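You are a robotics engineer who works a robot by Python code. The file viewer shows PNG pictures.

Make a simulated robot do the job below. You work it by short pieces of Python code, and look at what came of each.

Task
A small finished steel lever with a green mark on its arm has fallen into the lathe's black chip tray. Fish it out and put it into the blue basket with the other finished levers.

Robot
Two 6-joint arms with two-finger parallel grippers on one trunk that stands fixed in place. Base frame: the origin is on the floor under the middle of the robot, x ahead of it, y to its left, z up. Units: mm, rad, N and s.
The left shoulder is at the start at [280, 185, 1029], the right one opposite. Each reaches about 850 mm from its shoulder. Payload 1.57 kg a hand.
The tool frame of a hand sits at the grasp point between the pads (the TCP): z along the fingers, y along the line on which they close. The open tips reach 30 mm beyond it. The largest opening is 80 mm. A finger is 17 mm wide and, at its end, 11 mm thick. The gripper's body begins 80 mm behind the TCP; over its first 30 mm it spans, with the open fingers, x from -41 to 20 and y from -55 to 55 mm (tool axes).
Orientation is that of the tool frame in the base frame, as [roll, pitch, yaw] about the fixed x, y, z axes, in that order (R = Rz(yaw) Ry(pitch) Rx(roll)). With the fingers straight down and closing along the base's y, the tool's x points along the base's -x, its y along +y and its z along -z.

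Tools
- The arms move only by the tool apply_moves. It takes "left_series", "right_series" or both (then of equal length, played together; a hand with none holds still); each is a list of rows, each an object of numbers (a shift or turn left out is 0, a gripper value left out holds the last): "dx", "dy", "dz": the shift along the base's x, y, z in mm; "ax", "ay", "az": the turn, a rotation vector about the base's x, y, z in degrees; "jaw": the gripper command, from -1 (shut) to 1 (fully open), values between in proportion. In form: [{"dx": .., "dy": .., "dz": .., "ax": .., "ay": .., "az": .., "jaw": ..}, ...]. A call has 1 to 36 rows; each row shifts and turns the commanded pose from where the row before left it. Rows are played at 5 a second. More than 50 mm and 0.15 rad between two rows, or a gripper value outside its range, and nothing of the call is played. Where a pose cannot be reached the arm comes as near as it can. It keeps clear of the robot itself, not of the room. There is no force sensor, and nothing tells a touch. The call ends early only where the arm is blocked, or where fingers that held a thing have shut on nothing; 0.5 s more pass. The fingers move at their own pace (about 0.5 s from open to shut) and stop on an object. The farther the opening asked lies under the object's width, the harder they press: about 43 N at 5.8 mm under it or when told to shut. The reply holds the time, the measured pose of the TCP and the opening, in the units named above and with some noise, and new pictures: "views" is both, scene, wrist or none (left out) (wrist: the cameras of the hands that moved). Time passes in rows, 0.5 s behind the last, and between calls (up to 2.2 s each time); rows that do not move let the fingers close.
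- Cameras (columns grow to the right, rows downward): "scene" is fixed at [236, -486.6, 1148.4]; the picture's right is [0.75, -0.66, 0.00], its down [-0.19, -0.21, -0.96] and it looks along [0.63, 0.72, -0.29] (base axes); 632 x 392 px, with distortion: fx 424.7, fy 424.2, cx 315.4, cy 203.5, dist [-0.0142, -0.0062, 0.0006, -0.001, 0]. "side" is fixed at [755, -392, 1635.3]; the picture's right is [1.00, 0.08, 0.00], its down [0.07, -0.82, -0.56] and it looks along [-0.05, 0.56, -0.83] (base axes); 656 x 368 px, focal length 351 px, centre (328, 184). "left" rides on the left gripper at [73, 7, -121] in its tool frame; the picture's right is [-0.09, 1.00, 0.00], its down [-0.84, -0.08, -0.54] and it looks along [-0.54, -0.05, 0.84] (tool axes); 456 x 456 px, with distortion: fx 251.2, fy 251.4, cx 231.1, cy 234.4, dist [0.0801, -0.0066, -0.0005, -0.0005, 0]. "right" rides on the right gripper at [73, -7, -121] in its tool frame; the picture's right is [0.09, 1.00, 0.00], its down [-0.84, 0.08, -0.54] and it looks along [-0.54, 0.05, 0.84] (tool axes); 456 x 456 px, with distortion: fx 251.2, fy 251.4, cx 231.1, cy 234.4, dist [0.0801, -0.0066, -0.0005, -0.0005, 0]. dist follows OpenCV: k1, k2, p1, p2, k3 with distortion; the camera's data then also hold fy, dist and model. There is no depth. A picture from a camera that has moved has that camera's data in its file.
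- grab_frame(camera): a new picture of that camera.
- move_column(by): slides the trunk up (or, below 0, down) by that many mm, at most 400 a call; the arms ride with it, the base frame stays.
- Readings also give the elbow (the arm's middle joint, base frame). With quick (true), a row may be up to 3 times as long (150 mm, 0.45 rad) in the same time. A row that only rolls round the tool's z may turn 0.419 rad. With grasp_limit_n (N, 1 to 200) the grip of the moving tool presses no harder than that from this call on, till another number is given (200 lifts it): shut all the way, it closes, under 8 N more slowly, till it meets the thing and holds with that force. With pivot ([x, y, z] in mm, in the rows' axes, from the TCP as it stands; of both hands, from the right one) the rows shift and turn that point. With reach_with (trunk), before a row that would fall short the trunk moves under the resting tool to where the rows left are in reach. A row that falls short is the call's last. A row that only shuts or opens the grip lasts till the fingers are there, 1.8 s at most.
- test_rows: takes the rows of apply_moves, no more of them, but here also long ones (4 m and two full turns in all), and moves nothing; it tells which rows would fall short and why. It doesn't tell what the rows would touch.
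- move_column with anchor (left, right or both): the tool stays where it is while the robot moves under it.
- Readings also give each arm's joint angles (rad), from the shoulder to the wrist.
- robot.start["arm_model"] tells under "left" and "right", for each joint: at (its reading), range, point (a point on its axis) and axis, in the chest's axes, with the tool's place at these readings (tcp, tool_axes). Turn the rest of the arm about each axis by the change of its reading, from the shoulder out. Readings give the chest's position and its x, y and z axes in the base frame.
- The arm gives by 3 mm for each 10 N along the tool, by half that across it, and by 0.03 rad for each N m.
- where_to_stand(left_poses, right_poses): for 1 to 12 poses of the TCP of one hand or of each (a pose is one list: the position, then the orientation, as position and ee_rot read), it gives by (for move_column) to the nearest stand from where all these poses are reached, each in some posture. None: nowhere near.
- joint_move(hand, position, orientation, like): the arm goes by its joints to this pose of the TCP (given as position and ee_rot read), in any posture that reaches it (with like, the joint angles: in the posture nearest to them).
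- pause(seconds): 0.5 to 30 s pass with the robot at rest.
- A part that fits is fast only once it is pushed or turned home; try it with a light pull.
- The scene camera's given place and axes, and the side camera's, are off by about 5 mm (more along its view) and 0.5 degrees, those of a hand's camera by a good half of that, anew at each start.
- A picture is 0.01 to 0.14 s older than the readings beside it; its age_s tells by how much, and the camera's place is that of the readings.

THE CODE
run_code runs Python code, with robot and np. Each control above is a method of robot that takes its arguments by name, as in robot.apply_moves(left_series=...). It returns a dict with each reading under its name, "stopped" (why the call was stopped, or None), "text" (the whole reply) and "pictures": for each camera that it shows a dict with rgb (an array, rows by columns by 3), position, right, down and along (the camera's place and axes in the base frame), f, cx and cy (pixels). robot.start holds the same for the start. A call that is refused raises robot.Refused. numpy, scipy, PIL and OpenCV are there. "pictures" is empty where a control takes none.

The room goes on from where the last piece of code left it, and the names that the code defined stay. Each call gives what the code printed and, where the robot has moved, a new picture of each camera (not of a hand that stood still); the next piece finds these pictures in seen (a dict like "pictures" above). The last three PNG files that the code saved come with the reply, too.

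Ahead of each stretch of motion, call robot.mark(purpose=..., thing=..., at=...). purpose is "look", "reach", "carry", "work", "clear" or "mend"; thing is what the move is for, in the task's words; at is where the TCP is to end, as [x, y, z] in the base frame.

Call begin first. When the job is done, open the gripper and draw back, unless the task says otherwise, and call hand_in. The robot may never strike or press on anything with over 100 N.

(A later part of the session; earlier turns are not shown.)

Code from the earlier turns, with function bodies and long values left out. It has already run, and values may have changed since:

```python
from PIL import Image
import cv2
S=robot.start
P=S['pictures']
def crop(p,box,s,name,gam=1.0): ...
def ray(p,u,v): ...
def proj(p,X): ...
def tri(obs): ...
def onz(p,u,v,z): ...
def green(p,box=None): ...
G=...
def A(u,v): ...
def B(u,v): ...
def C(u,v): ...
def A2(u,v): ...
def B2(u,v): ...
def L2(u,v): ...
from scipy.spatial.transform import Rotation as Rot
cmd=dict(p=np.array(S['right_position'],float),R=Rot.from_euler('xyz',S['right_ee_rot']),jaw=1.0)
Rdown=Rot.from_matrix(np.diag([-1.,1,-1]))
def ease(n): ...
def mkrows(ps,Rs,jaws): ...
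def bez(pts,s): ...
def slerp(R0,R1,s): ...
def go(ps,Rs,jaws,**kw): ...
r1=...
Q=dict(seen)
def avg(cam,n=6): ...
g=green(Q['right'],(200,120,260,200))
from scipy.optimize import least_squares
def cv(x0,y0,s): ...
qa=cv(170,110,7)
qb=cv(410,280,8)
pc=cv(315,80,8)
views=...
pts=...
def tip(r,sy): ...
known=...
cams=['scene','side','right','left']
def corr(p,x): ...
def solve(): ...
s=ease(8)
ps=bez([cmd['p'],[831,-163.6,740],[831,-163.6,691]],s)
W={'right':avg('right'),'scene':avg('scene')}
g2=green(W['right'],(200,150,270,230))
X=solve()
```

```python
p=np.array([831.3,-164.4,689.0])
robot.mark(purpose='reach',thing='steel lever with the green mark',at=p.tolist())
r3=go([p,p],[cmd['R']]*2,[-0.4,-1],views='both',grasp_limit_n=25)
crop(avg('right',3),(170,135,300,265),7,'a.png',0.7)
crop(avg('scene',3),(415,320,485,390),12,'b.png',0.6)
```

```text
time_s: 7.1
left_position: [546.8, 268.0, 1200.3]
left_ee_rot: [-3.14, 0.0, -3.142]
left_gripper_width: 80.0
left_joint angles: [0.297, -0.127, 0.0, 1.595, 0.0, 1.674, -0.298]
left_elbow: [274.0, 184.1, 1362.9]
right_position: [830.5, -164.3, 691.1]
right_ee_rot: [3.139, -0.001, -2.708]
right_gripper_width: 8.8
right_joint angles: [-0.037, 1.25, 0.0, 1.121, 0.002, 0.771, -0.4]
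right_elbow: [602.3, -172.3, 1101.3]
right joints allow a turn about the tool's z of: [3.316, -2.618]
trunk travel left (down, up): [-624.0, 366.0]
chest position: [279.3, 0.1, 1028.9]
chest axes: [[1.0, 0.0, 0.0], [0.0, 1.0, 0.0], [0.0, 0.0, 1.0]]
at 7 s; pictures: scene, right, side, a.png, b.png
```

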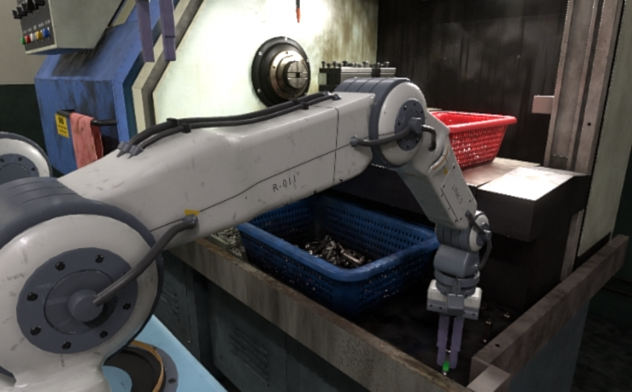

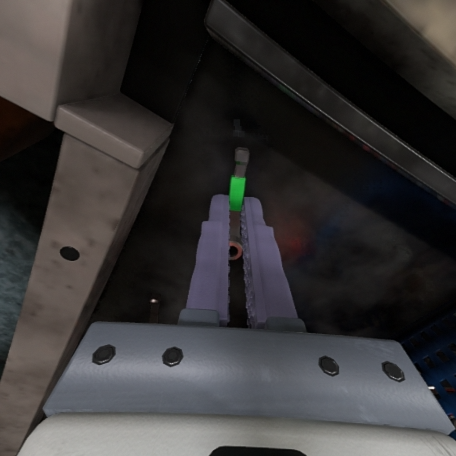

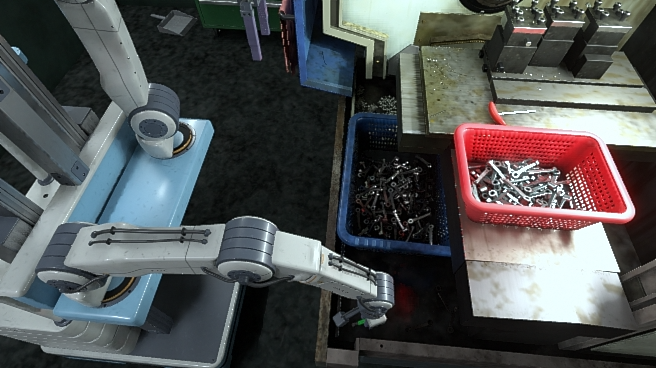

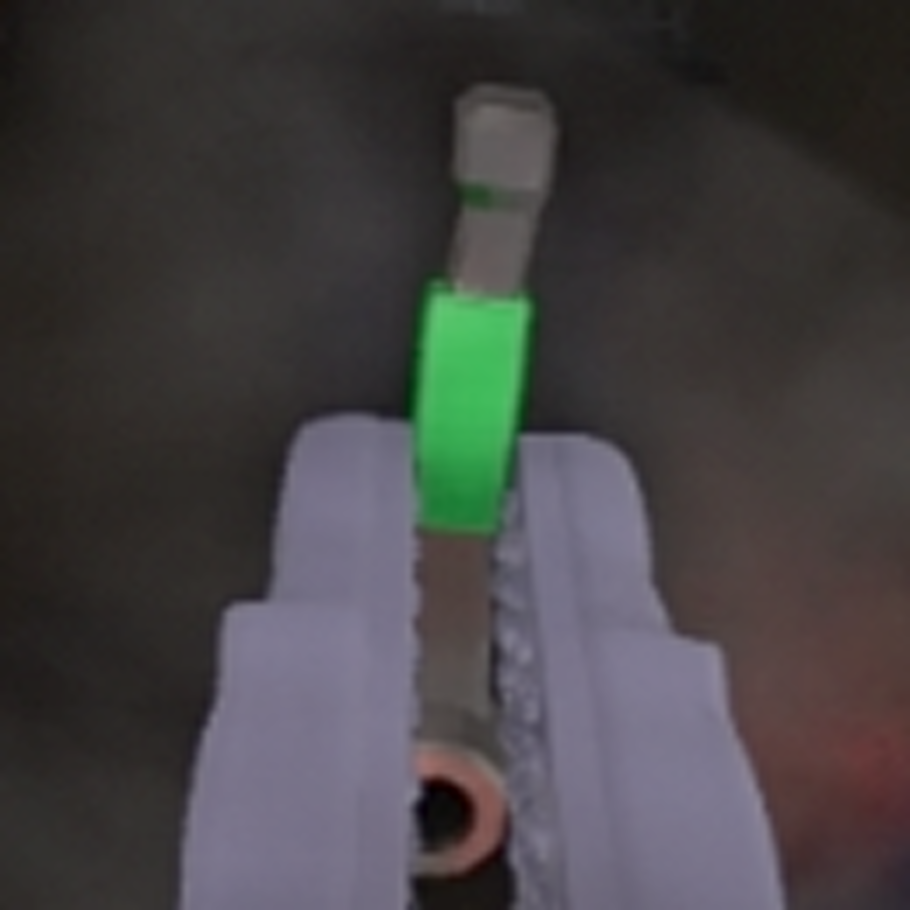

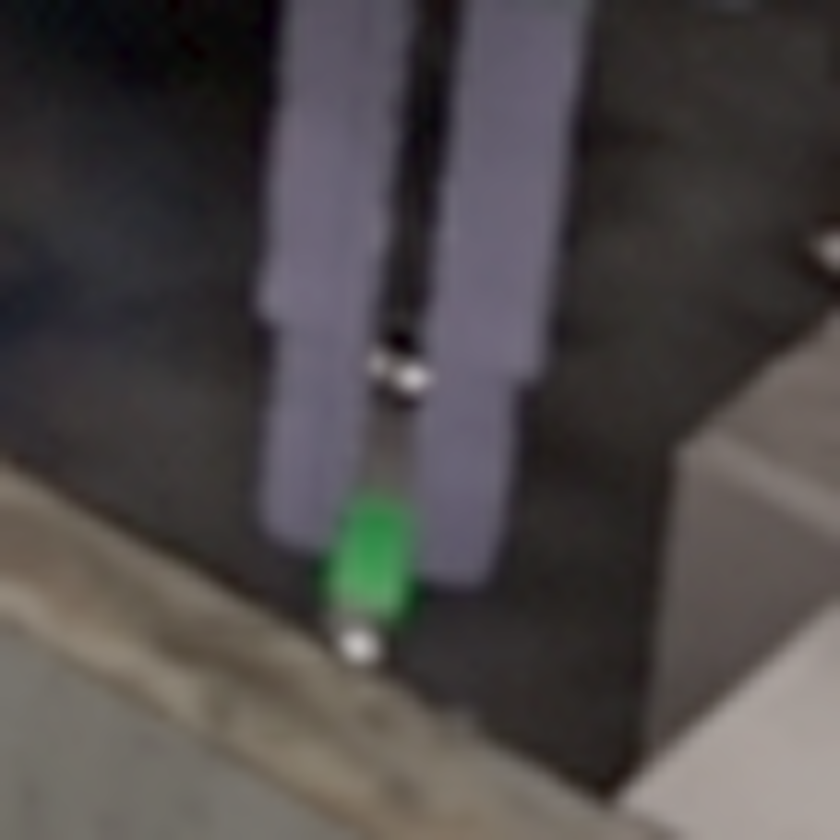

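```python
def cal(p,c):i=cams.index(c);return corr(p,X[6*i:6*i+6])
V={'side':cal(avg('side'),'side'),'left':cal(avg('left'),'left'),'scene':cal(avg('scene'),'scene'),'r0':cal(P['right'],'right')}
def ortho(p,z,x0=740,x1=1060,y0=-20,y1=400,res=0.7):
    xs=np.arange(x0,x1,res);ys=np.arange(y1,y0,-res);XX,YY=np.meshgrid(xs,ys)
    uv=proj(p,np.stack([XX.ravel(),YY.ravel(),np.full(XX.size,z)],1)).reshape(*XX.shape,2).astype(np.float32)
    im=cv2.remap(p['rgb'],uv[...,0],uv[...,1],cv2.INTER_CUBIC)
    return ((im/255.)**.6*255).astype(np.uint8)
Image.fromarray(np.hstack([ortho(V[k],700) for k in('side','left','r0')])).save('a.png')
for z in range(665,750,5):
    o=[cv2.GaussianBlur(ortho(V[k],z,835,925,85,175,1.5).mean(2),(0,0),1) for k in('side','left','r0')]
    o=[a-cv2.GaussianBlur(a,(0,0),8) for a in o]
    print(z,np.corrcoef([a.ravel() for a in o])[np.triu_indices(3,1)].round(2))
def Rt(yaw,tilt):return Rot.from_rotvec([0,0,np.radians(yaw)])*Rot.from_rotvec([0,-np.radians(tilt),0])*Rdown
for tgt,tilt in (((875,125),15),((875,125),18),((885,130),20),((885,130),22)):
    s=ease(20)
    ps=bez([cmd['p'],[831,-164,900],[835,-130,900],[tgt[0]-10,tgt[1]-20,900],[*tgt,830]],s)
    u=np.clip((s-.15)/.7,0,1);u=u*u*(3-2*u)
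    Rs=slerp(cmd['R'],Rt(25,tilt),u)
    print(tgt,tilt,robot.test_rows(right_series=mkrows(ps,Rs,[-1]*20)+[dict(dz=-100)])['text'])
print(ps.round())
```

```text
665 [-0.19  0.09 -0.07]
670 [-0.15  0.05  0.1 ]
675 [-0.06  0.05  0.18]
680 [0.07 0.09 0.15]
685 [0.24 0.11 0.05]
690 [ 0.33  0.09 -0.01]
695 [0.36 0.04 0.03]
700 [ 0.34 -0.01  0.08]
705 [ 0.28 -0.08  0.1 ]
710 [ 0.19 -0.12  0.11]
715 [ 0.05 -0.12  0.13]
720 [ 0.03 -0.06  0.05]
725 [ 0.1  -0.02 -0.06]
730 [ 0.08 -0.02 -0.12]
735 [ 0.05 -0.02 -0.11]
740 [ 0.09  0.03 -0.01]
745 [0.11 0.06 0.07]
(875, 125) 15 every row is in reach
(875, 125) 18 every row is in reach
(885, 130) 20 every row is in reach
(885, 130) 22 every row is in reach
[[ 831. -164.  692.]
 [ 831. -164.  700.]
 [ 831. -164.  714.]
 [ 831. -164.  733.]
 [ 831. -162.  756.]
 [ 832. -159.  783.]
 [ 833. -152.  813.]
 [ 835. -137.  843.]
 [ 839. -111.  866.]
 [ 845.  -78.  880.]
 [ 850.  -43.  885.]
 [ 856.   -9.  885.]
 [ 862.   24.  882.]
 [ 868.   54.  877.]
 [ 873.   79.  869.]
 [ 877.  101.  860.]
 [ 881.  116.  850.]
 [ 883.  125.  840.]
 [ 885.  129.  833.]
 [ 885.  130.  830.]]
at 7 s; pictures: scene, side, a.png
```

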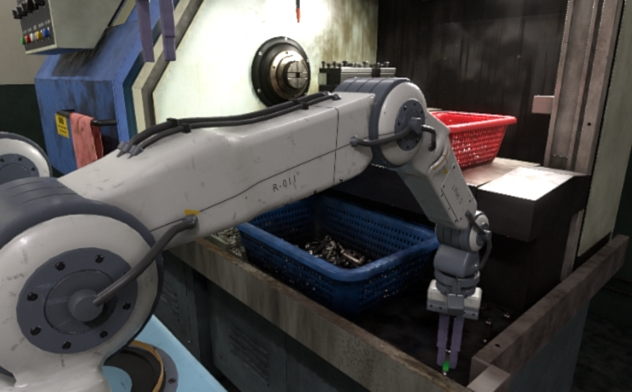

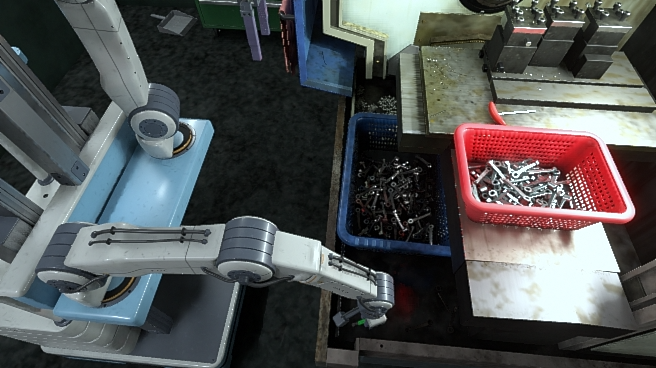

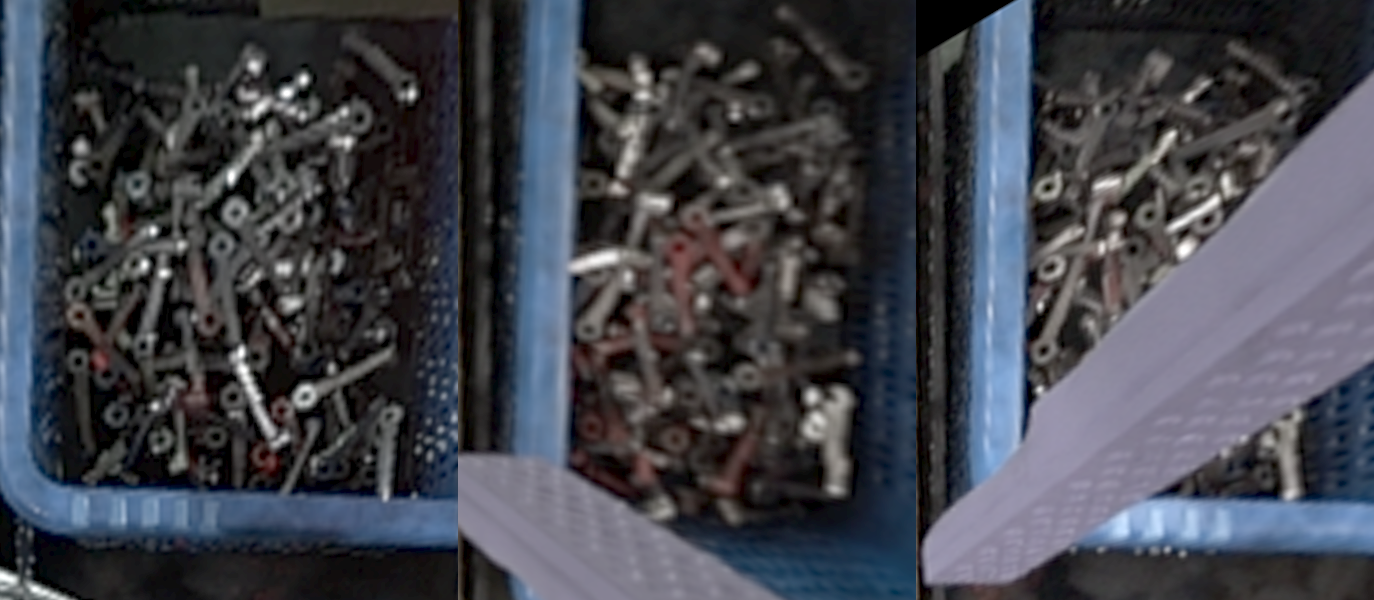

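```python
tgt=(876,120)
s=ease(20)
ps=bez([cmd['p'],[831,-164,900],[835,-130,900],[tgt[0]-10,tgt[1]-10,900],[*tgt,810]],s)
u=np.clip((s-.15)/.7,0,1);u=u*u*(3-2*u)
Rs=slerp(cmd['R'],Rt(25,15),u)
t=robot.test_rows(right_series=mkrows(ps,Rs,[-1]*20)+[dict(dz=-80)])['text'];print(t)
if 'every row' in t:
    robot.mark(purpose='carry',thing='steel lever with the green mark, to the blue basket',at=[876,120,745])
    r4=go(ps,Rs,[-1]*20,views='both')
```

```text
every row is in reach
time_s: 10.2
left_position: [546.9, 268.0, 1200.4]
left_ee_rot: [-3.14, 0.0, -3.142]
left_gripper_width: 80.0
left_joint angles: [0.297, -0.127, 0.0, 1.595, 0.0, 1.674, -0.298]
left_elbow: [274.0, 184.1, 1362.9]
right_position: [851.4, -13.5, 880.8]
right_ee_rot: [-3.137, 0.201, -2.708]
right_gripper_width: 0.0
right_joint angles: [-0.283, 0.89, 0.0, 1.171, 0.033, 0.878, -0.171]
right_elbow: [546.5, -108.2, 1209.5]
right joints allow a turn about the tool's z of: [3.142, -2.793]
trunk travel left (down, up): [-624.0, 366.0]
chest position: [279.4, 0.1, 1028.9]
chest axes: [[1.0, -0.0001, -0.0001], [0.0001, 1.0, 0.0], [0.0001, 0.0, 1.0]]
stopped in row 12 (right hand): the held thing left the tool; the commanded pose is now the measured one
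at 10 s; pictures: scene, right, side
```

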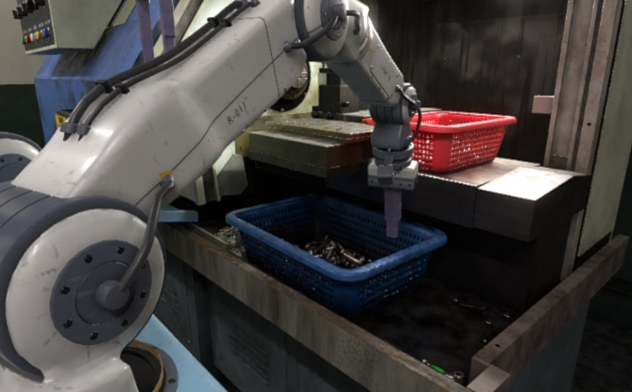

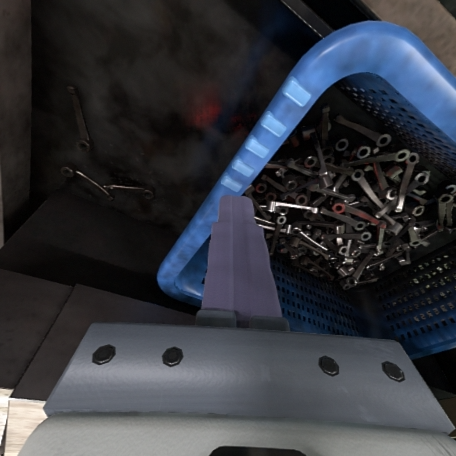

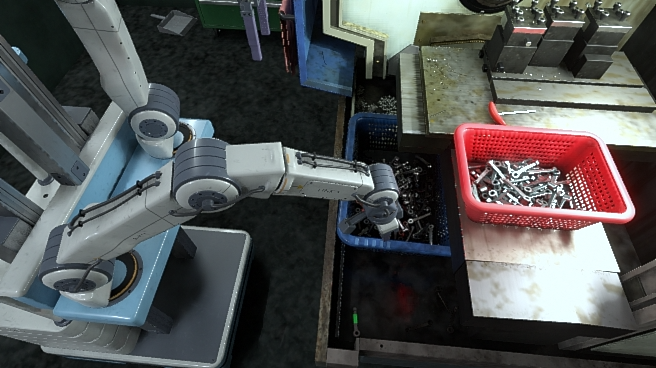

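```python
cmd.update(p=np.array(r4['right_position'],float),R=Rot.from_euler('xyz',r4['right_ee_rot']),jaw=-1)
U={k:avg(k,8) for k in('scene','side','right','left')}
Gn={'scene':green(U['scene'],(400,340,470,390)),'side':green(U['side'],(340,295,390,340))}
try:Gn['left']=green(U['left'],(70,195,130,240))
except Exception as ex:print(ex)
print(Gn)
print(tri([(cal(U[k],k),g[0],g[1]) for k,g in Gn.items()]))
crop(U['scene'],(405,340,480,392),8,'t1.png',0.6);crop(U['side'],(325,295,385,347),8,'t2.png',0.6);crop(U['left'],(55,190,125,242),8,'t3.png',0.6)
Image.fromarray(np.hstack([np.array(Image.open(f't{i}.png')) for i in(1,2,3)])).save('a.png')
crop(U['right'],(250,100,456,300),5,'b.png',0.6)
crop(U['right'],(40,70,180,220),6,'c.png',0.5)
```

```text
{'scene': (np.float64(437.39285714285717), np.float64(368.35714285714283), 28), 'side': (np.float64(354.8), np.float64(317.8), 30), 'left': (np.float64(92.44444444444444), np.float64(215.44444444444446), 27)}
(array([ 802.3, -163.5,  664.9]), [1.4, 1.0, 0.8])
at 10 s; pictures: a.png, b.png, c.png
```

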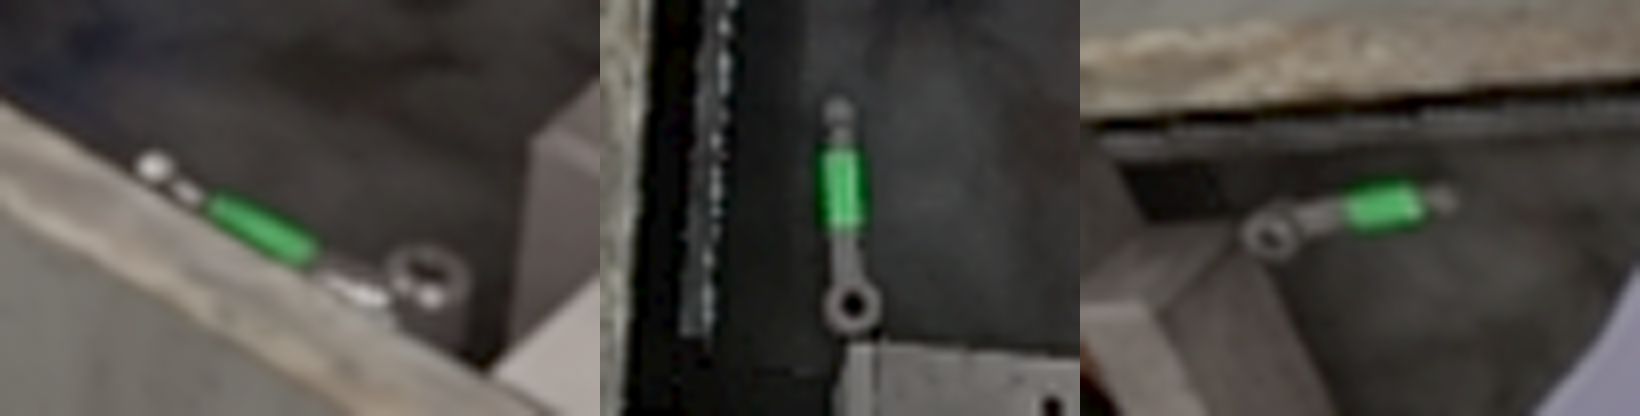

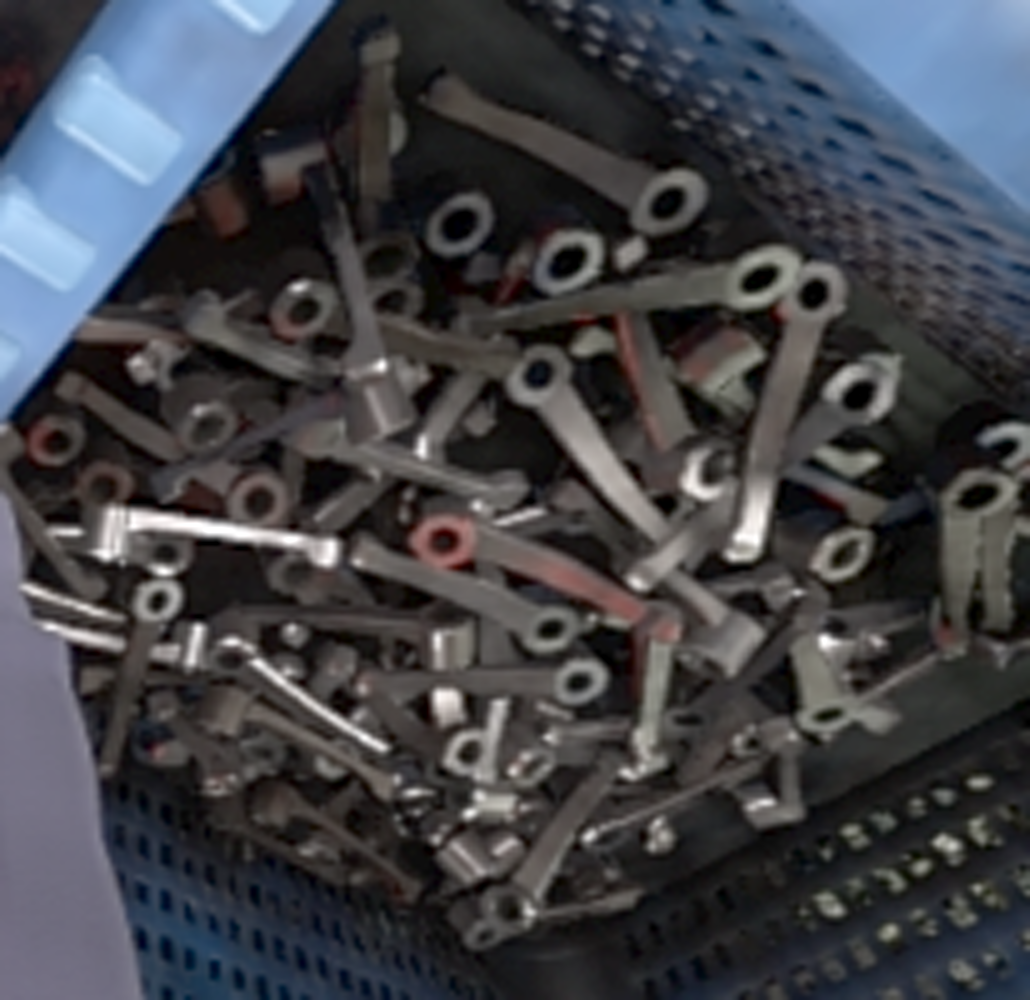

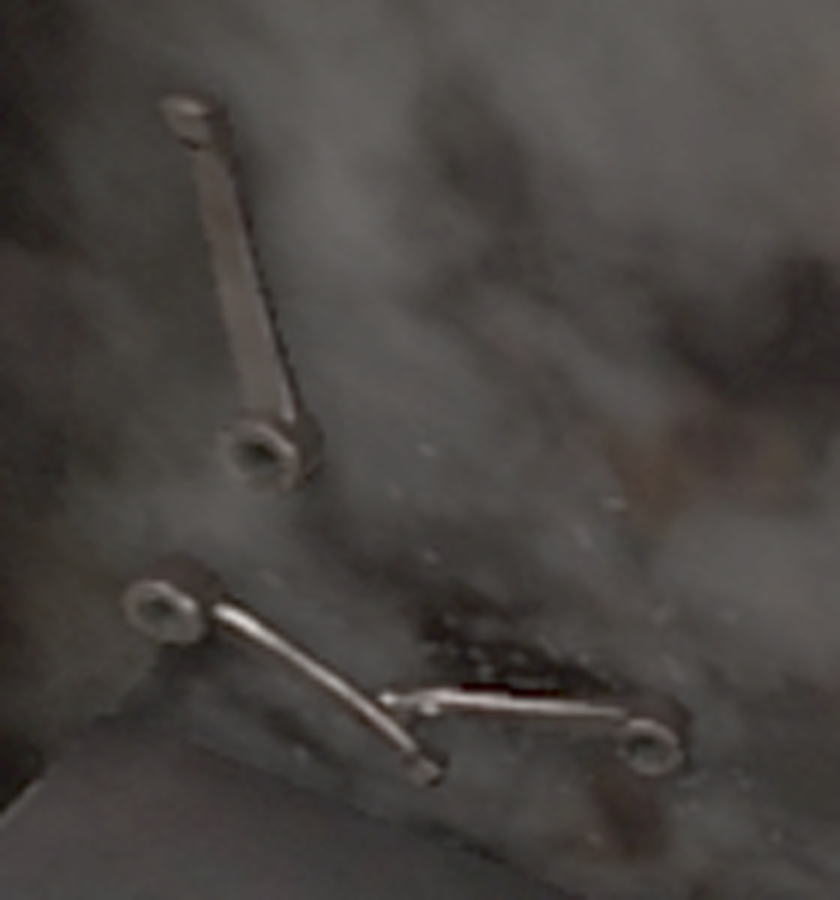

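```python
sc=cv(405,340,8);sd_=cv(325,295,8);lf=cv(55,190,8)
Uc={k:cal(U[k],k) for k in U}
print('eye',tri([(Uc['scene'],*sc(428,273)),(Uc['side'],*sd_(852-600,305)),(Uc['left'],*lf(1270-1080,237))]))
print('small',tri([(Uc['scene'],*sc(153,163)),(Uc['side'],*sd_(838-600,110)),(Uc['left'],*lf(1442-1080,200))]))
R1c=cal(Q['right'],'right');R2c=cal(W['right'],'right')
def ortho2(p,z,x0=730,x1=870,y0=-260,y1=-100,res=0.3,gam=.45):
    xs=np.arange(x0,x1,res);ys=np.arange(y1,y0,-res);XX,YY=np.meshgrid(xs,ys)
    uv=proj(p,np.stack([XX.ravel(),YY.ravel(),np.full(XX.size,z)],1)).reshape(*XX.shape,2).astype(np.float32)
    im=((cv2.remap(p['rgb'],uv[...,0],uv[...,1],cv2.INTER_CUBIC)/255.)**gam*255).astype(np.uint8)
    for x in range(x0+10,x1,20):
        cv2.putText(im,str(x),(int((x-x0)/res)-12,12),0,.4,(255,255,0))
        for y in range(y0,y1,20):cv2.circle(im,(int((x-x0)/res),int((y1-y)/res)),1,(255,255,0),-1)
    for y in range(y0,y1,20):cv2.putText(im,str(y),(0,int((y1-y)/res)),0,.35,(255,255,0))
    return im
Image.fromarray(np.hstack([ortho2(p,660) for p in(R1c,R2c,Uc['side'])])).save('a.png')
crop(W['right'],(40,0,400,260),3.5,'b.png',0.4)
crop(Q['right'],(120,0,456,260),3.5,'c.png',0.4)
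print(R1c['position'],R2c['position'])
```

```text
eye (array([ 806.3, -201. ,  674. ]), [0.3, 0.3, 0.6])
small (array([ 799.1, -138.9,  669.1]), [0.5, 0.5, 0.8])
[ 760.87622111 -206.64834259  898.57970847] [ 766.28120887 -206.45121739  813.97473709]
at 10 s; pictures: a.png, b.png, c.png
```

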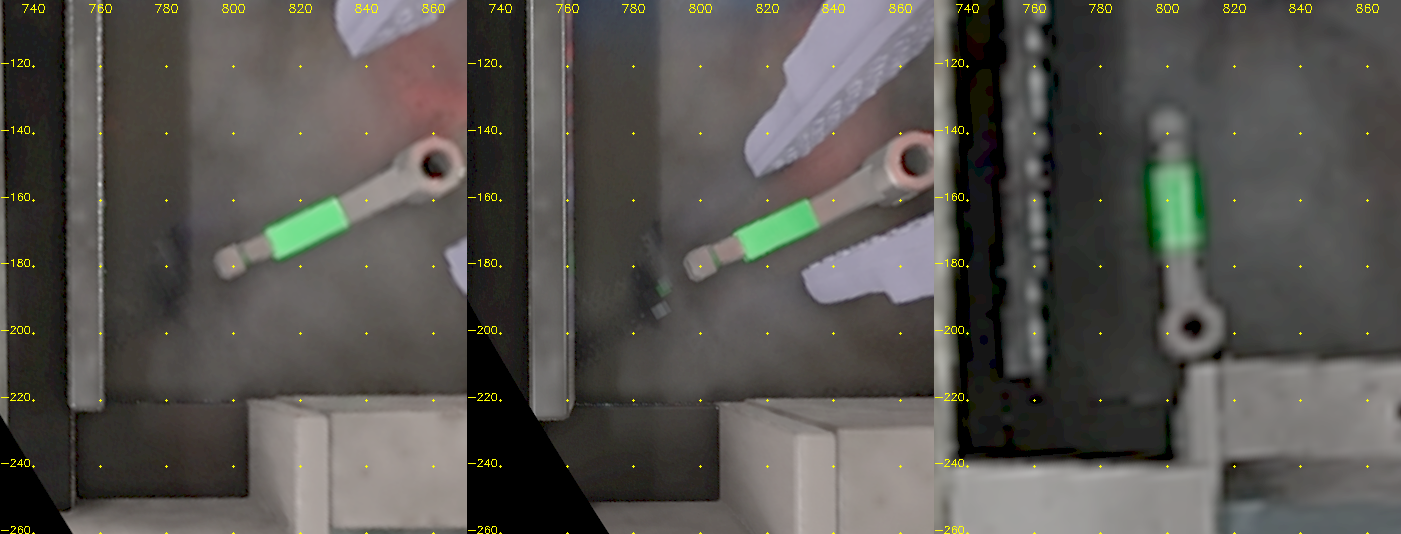

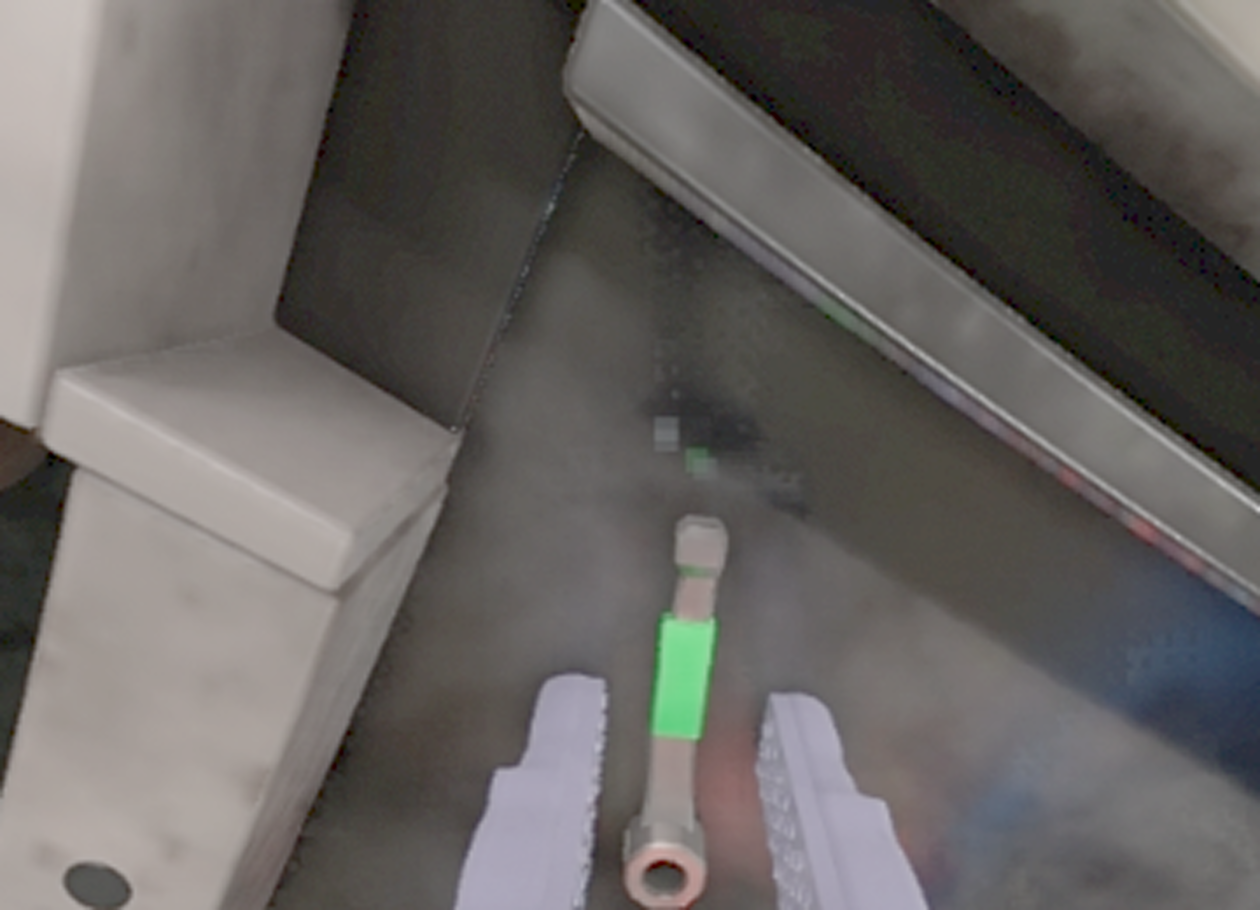

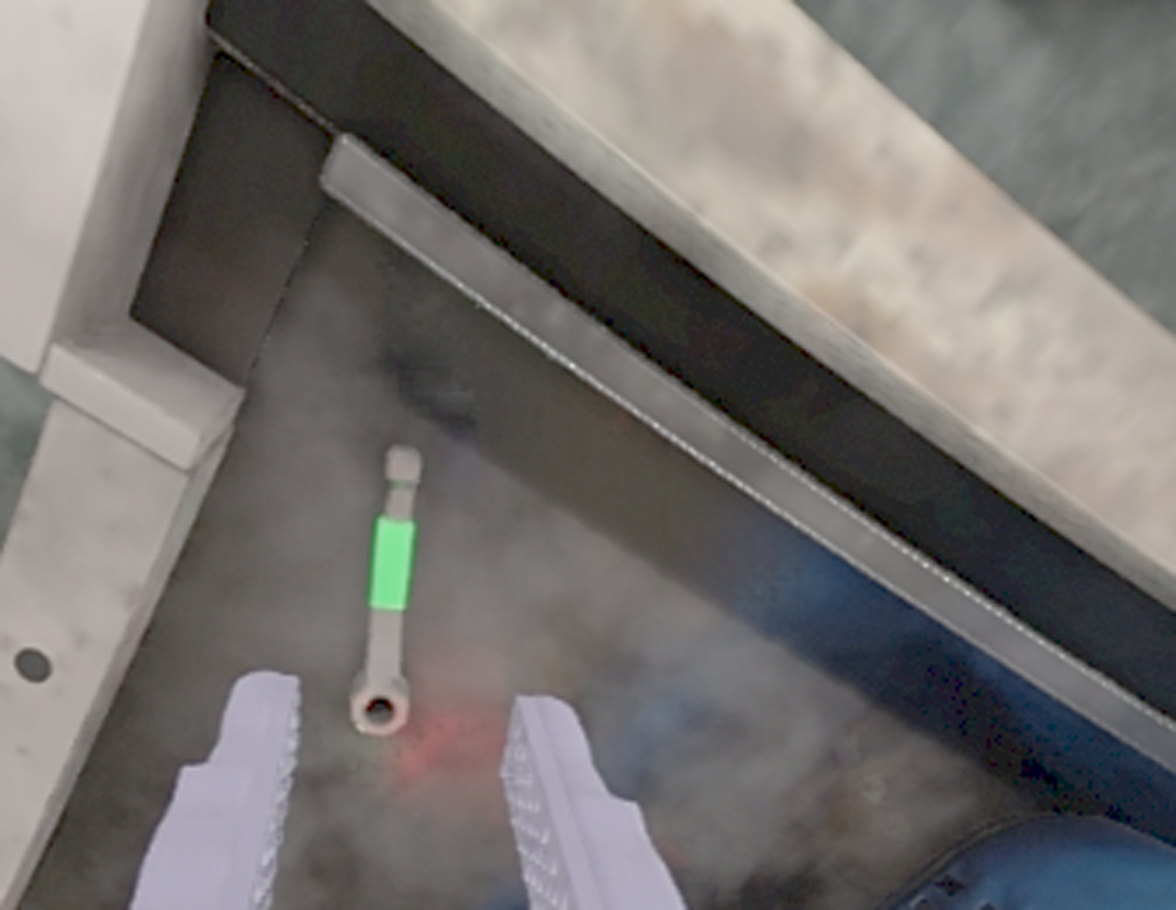

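```python
s=ease(14)
ps=bez([cmd['p'],[812,-185,875],[806.1,-199.5,770]],s)
Rs=slerp(cmd['R'],Rt(96.6,0),s)
jaws=-1+0.85*np.clip(np.arange(1,15)/3,0,1)
t=robot.test_rows(right_series=mkrows(ps,Rs,jaws)+[dict(dz=-80)])['text'];print(t)
if 'every row' in t:
    robot.mark(purpose='mend',thing='steel lever with the green mark, slipped back into the chip tray',at=[806,-200,692])
    r5=go(ps,Rs,jaws,views='both',grasp_limit_n=200)
    H=cal(avg('right'),'right');Hs=cal(avg('scene'),'scene')
    print(proj(H,[[806.3,-201,674],[799.1,-138.9,669]]))
    crop(H,(170,110,300,240),7,'a.png',0.6);crop(Hs,(410,290,510,392),8,'b.png',0.6)
```

```text
every row is in reach
time_s: 13.6
left_position: [546.9, 268.0, 1200.3]
left_ee_rot: [-3.14, 0.0, -3.142]
left_gripper_width: 80.0
left_joint angles: [0.297, -0.127, 0.0, 1.595, 0.0, 1.674, -0.298]
left_elbow: [274.0, 184.1, 1362.9]
right_position: [806.0, -199.0, 770.1]
right_ee_rot: [3.141, 0.006, -1.457]
right_gripper_width: 33.4
right_joint angles: [0.03, 1.0, 0.0, 1.358, 0.009, 0.785, -1.719]
right_elbow: [576.0, -194.1, 1178.0]
right joints allow a turn about the tool's z of: [4.712, -1.222]
trunk travel left (down, up): [-624.0, 366.0]
chest position: [279.4, 0.1, 1028.9]
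chest axes: [[1.0, 0.0, -0.0001], [0.0, 1.0, 0.0], [0.0001, 0.0, 1.0]]
[[232.56792018 172.73438655]
 [226.53319429 228.77877449]]
at 14 s; pictures: scene, right, side, a.png, b.png
```

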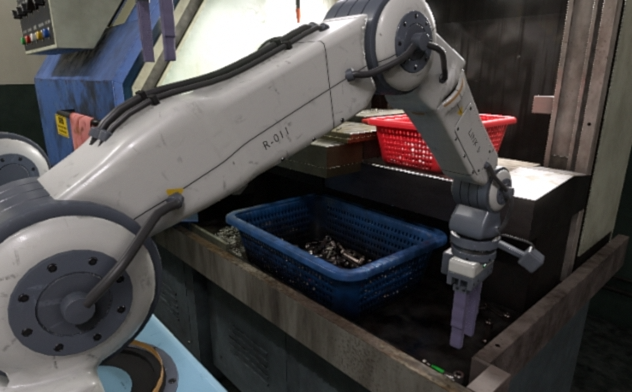

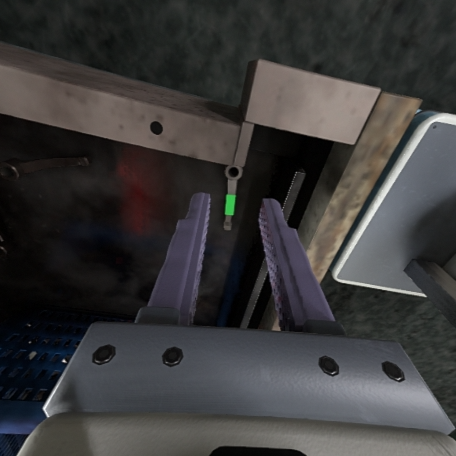

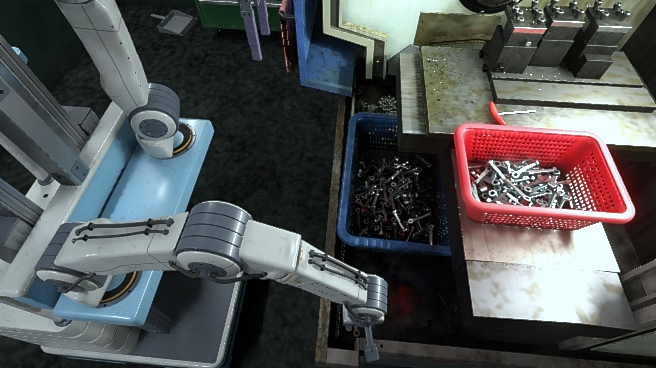

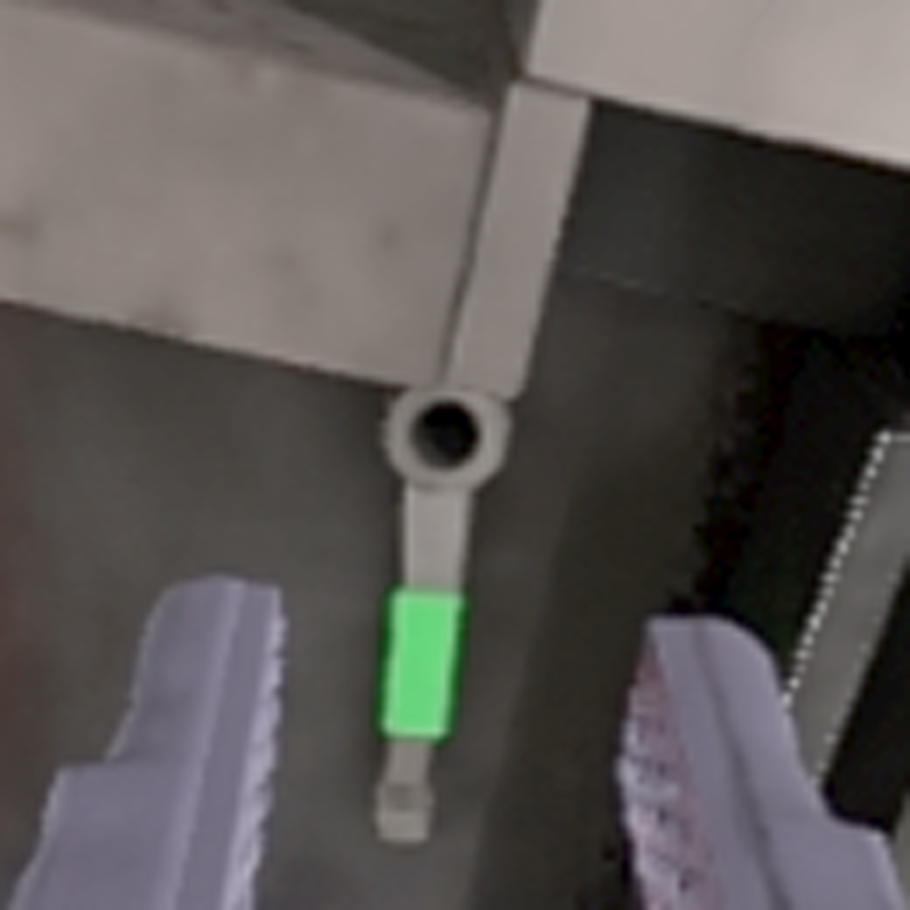

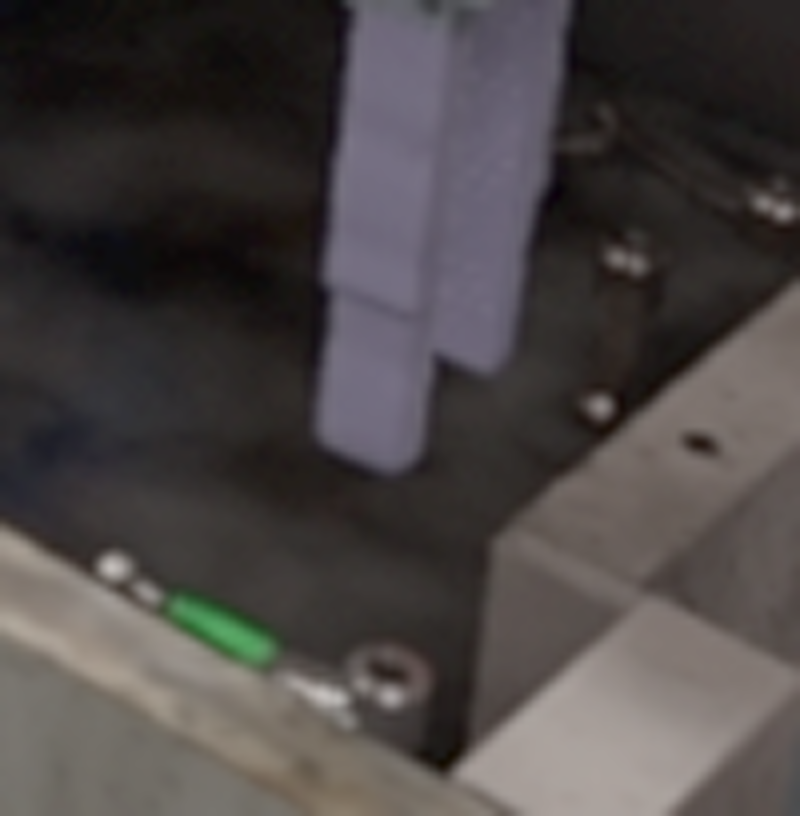

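```python
print(onz(H,*qa(445,434),674))
p=np.array([806.3,-201.5,693.0])
robot.mark(purpose='mend',thing='steel lever with the green mark, gripped anew by its eye',at=p.tolist())
s=ease(8)
ps=list(bez([cmd['p'],[p[0],p[1],740],p],s))+[p,p,p]
r6=go(ps,[cmd['R']]*11,[-0.15]*8+[-0.3,-0.5,-1],views='both')
crop(avg('right',3),(170,135,300,285),6,'a.png',0.6)
crop(avg('scene',3),(415,320,495,392),11,'b.png',0.6)
```

```text
[ 806.1 -202.2  674. ]
time_s: 16.5
left_position: [546.9, 268.0, 1200.3]
left_ee_rot: [-3.14, 0.0, -3.142]
left_gripper_width: 80.0
left_joint angles: [0.297, -0.127, 0.0, 1.595, 0.0, 1.674, -0.298]
left_elbow: [274.0, 184.1, 1362.9]
right_position: [805.6, -201.7, 692.8]
right_ee_rot: [3.141, 0.007, -1.448]
right_gripper_width: 14.5
right_joint angles: [0.035, 1.171, 0.0, 1.297, 0.01, 0.677, -1.735]
right_elbow: [596.8, -194.5, 1125.7]
right joints allow a turn about the tool's z of: [4.712, -1.222]
trunk travel left (down, up): [-624.0, 366.0]
chest position: [279.4, 0.1, 1028.9]
chest axes: [[1.0, 0.0, -0.0001], [0.0, 1.0, 0.0], [0.0001, 0.0, 1.0]]
at 17 s; pictures: scene, right, side, a.png, b.png
```

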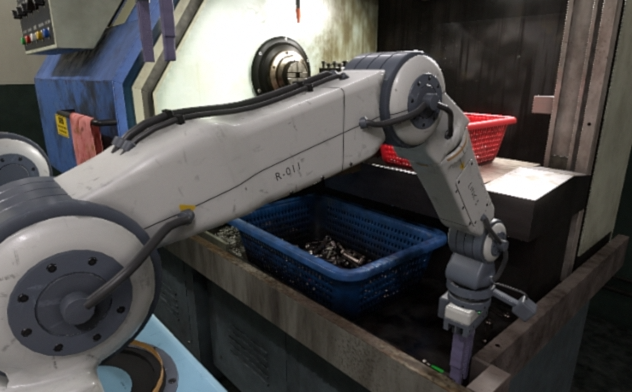

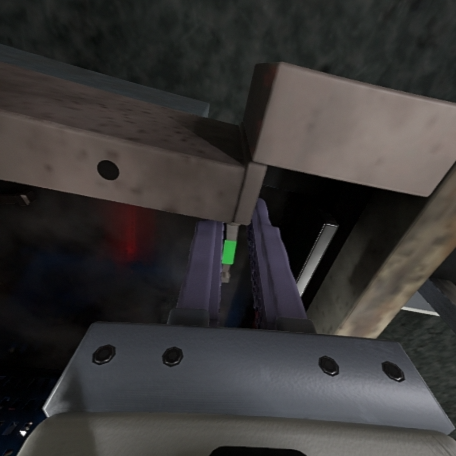

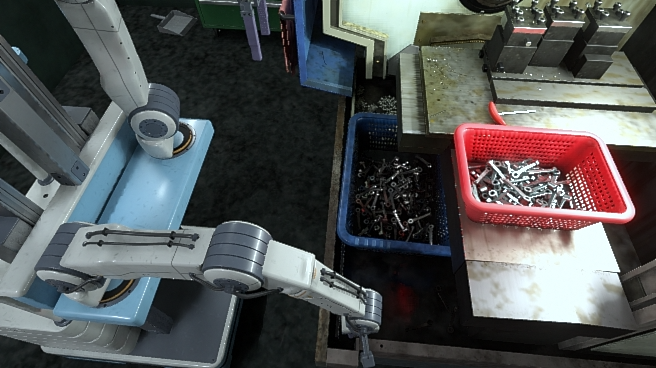

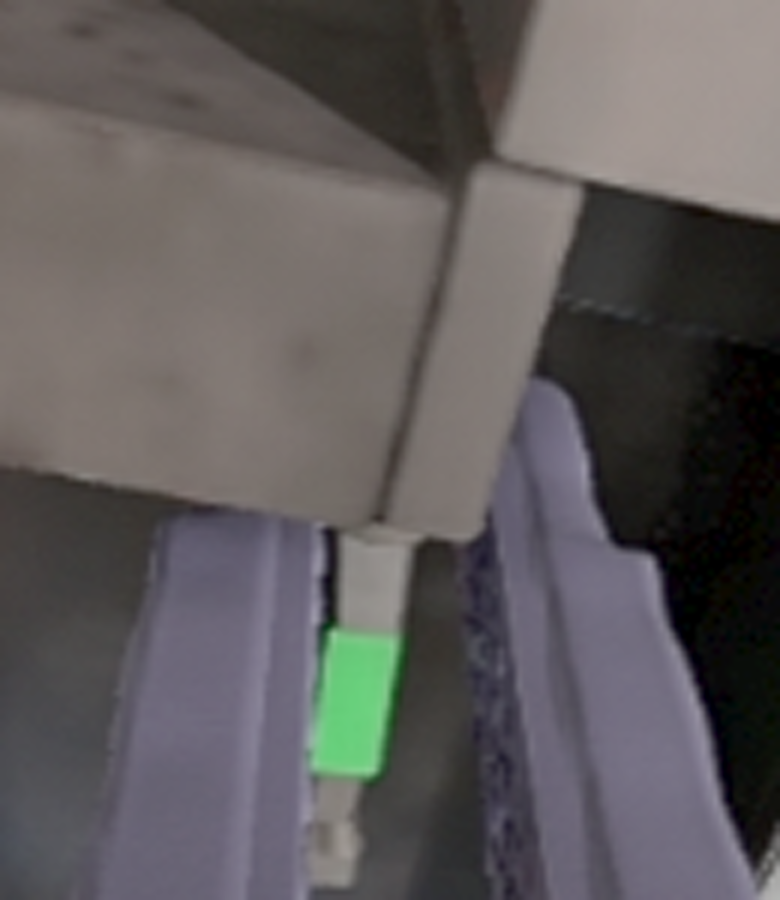

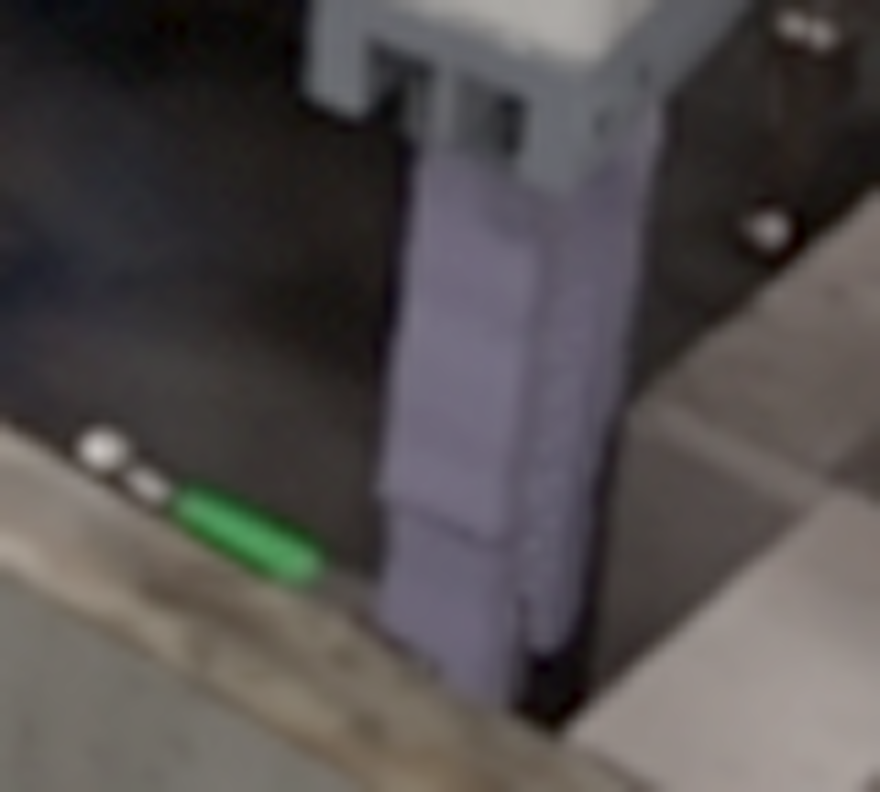

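```python
tgt=(874,110);n=22
s=ease(n)
ps=bez([cmd['p'],[806,-198,920],[815,-175,930],[tgt[0]-10,tgt[1]-5,930],[*tgt,805]],s)
u=np.clip((s-.15)/.7,0,1);u=u*u*(3-2*u)
Rf=Rot.from_rotvec(np.radians(13)*np.array([np.sin(np.radians(25)),-np.cos(np.radians(25)),0]))*cmd['R']
Rs=slerp(cmd['R'],Rf,u)
print(ps.round().tolist())
t=robot.test_rows(right_series=mkrows(ps,Rs,[-1]*n)+[dict(dz=-75)])['text'];print(t)
clear=all(q[2]-35>820 for q in ps if -100<q[1]<40);print(clear)
if 'every row' in t and clear:
    robot.mark(purpose='carry',thing='steel lever with the green mark, to the blue basket',at=[874,110,742])
    r7=go(ps,Rs,[-1]*n,views='both')
```

```text
[[806.0, -201.0, 696.0], [806.0, -201.0, 704.0], [806.0, -201.0, 717.0], [806.0, -200.0, 734.0], [807.0, -199.0, 757.0], [807.0, -197.0, 783.0], [808.0, -192.0, 812.0], [810.0, -182.0, 843.0], [814.0, -164.0, 872.0], [820.0, -135.0, 893.0], [827.0, -100.0, 904.0], [834.0, -64.0, 907.0], [841.0, -29.0, 904.0], [848.0, 5.0, 898.0], [855.0, 35.0, 888.0], [860.0, 62.0, 875.0], [865.0, 82.0, 860.0], [869.0, 97.0, 843.0], [872.0, 105.0, 828.0], [873.0, 109.0, 815.0], [874.0, 110.0, 808.0], [874.0, 110.0, 805.0]]
every row is in reach
True
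time_s: 21.3
left_position: [547.0, 268.1, 1200.3]
left_ee_rot: [-3.14, 0.0, -3.142]
left_gripper_width: 80.0
left_joint angles: [0.297, -0.127, 0.0, 1.595, 0.0, 1.674, -0.298]
left_elbow: [274.0, 184.1, 1362.9]
right_position: [873.7, 111.5, 806.2]
right_ee_rot: [-2.93, 0.073, -1.447]
right_gripper_width: 14.5
right_joint angles: [-0.463, 1.293, 0.0, 0.602, -0.003, 1.025, -1.222]
right_elbow: [574.0, -40.3, 1086.1]
right joints allow a turn about the tool's z of: [4.189, -1.745]
trunk travel left (down, up): [-624.0, 366.0]
chest position: [279.4, 0.2, 1028.9]
chest axes: [[1.0, 0.0, -0.0001], [0.0, 1.0, 0.0], [0.0001, 0.0, 1.0]]
at 21 s; pictures: scene, right, side
```

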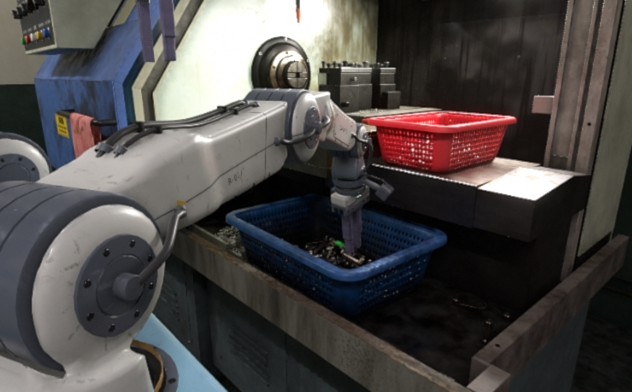

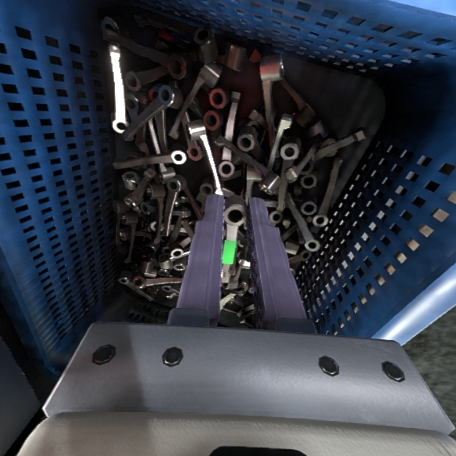

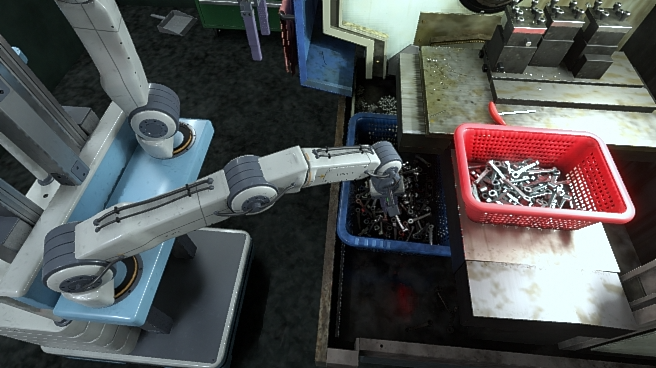

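```python
H7=cal(avg('right'),'right')
T=np.array(r7['right_position']);R=Rot.from_euler('xyz',r7['right_ee_rot'])
for nm,v in dict(tipA=[0,18,30],tipB=[0,-18,30],end=[-68,0,30],cam=[73,-7,-121],body=[0,55,-80]).items():print(nm,(T+R.apply(v)).round())
vs=(H7,Uc['right'],V['side'],V['left'])
Image.fromarray(np.vstack([np.hstack([ortho2(p,z,830,930,60,220,.3,.6) for p in vs]) for z in(685,700)])).save('a.png')
```

```text
tipA [862. 113. 773.]
tipB [897. 116. 781.]
end [871. 182. 782.]
cam [865.  28. 920.]
body [804.  98. 873.]
at 21 s; pictures: a.png
```

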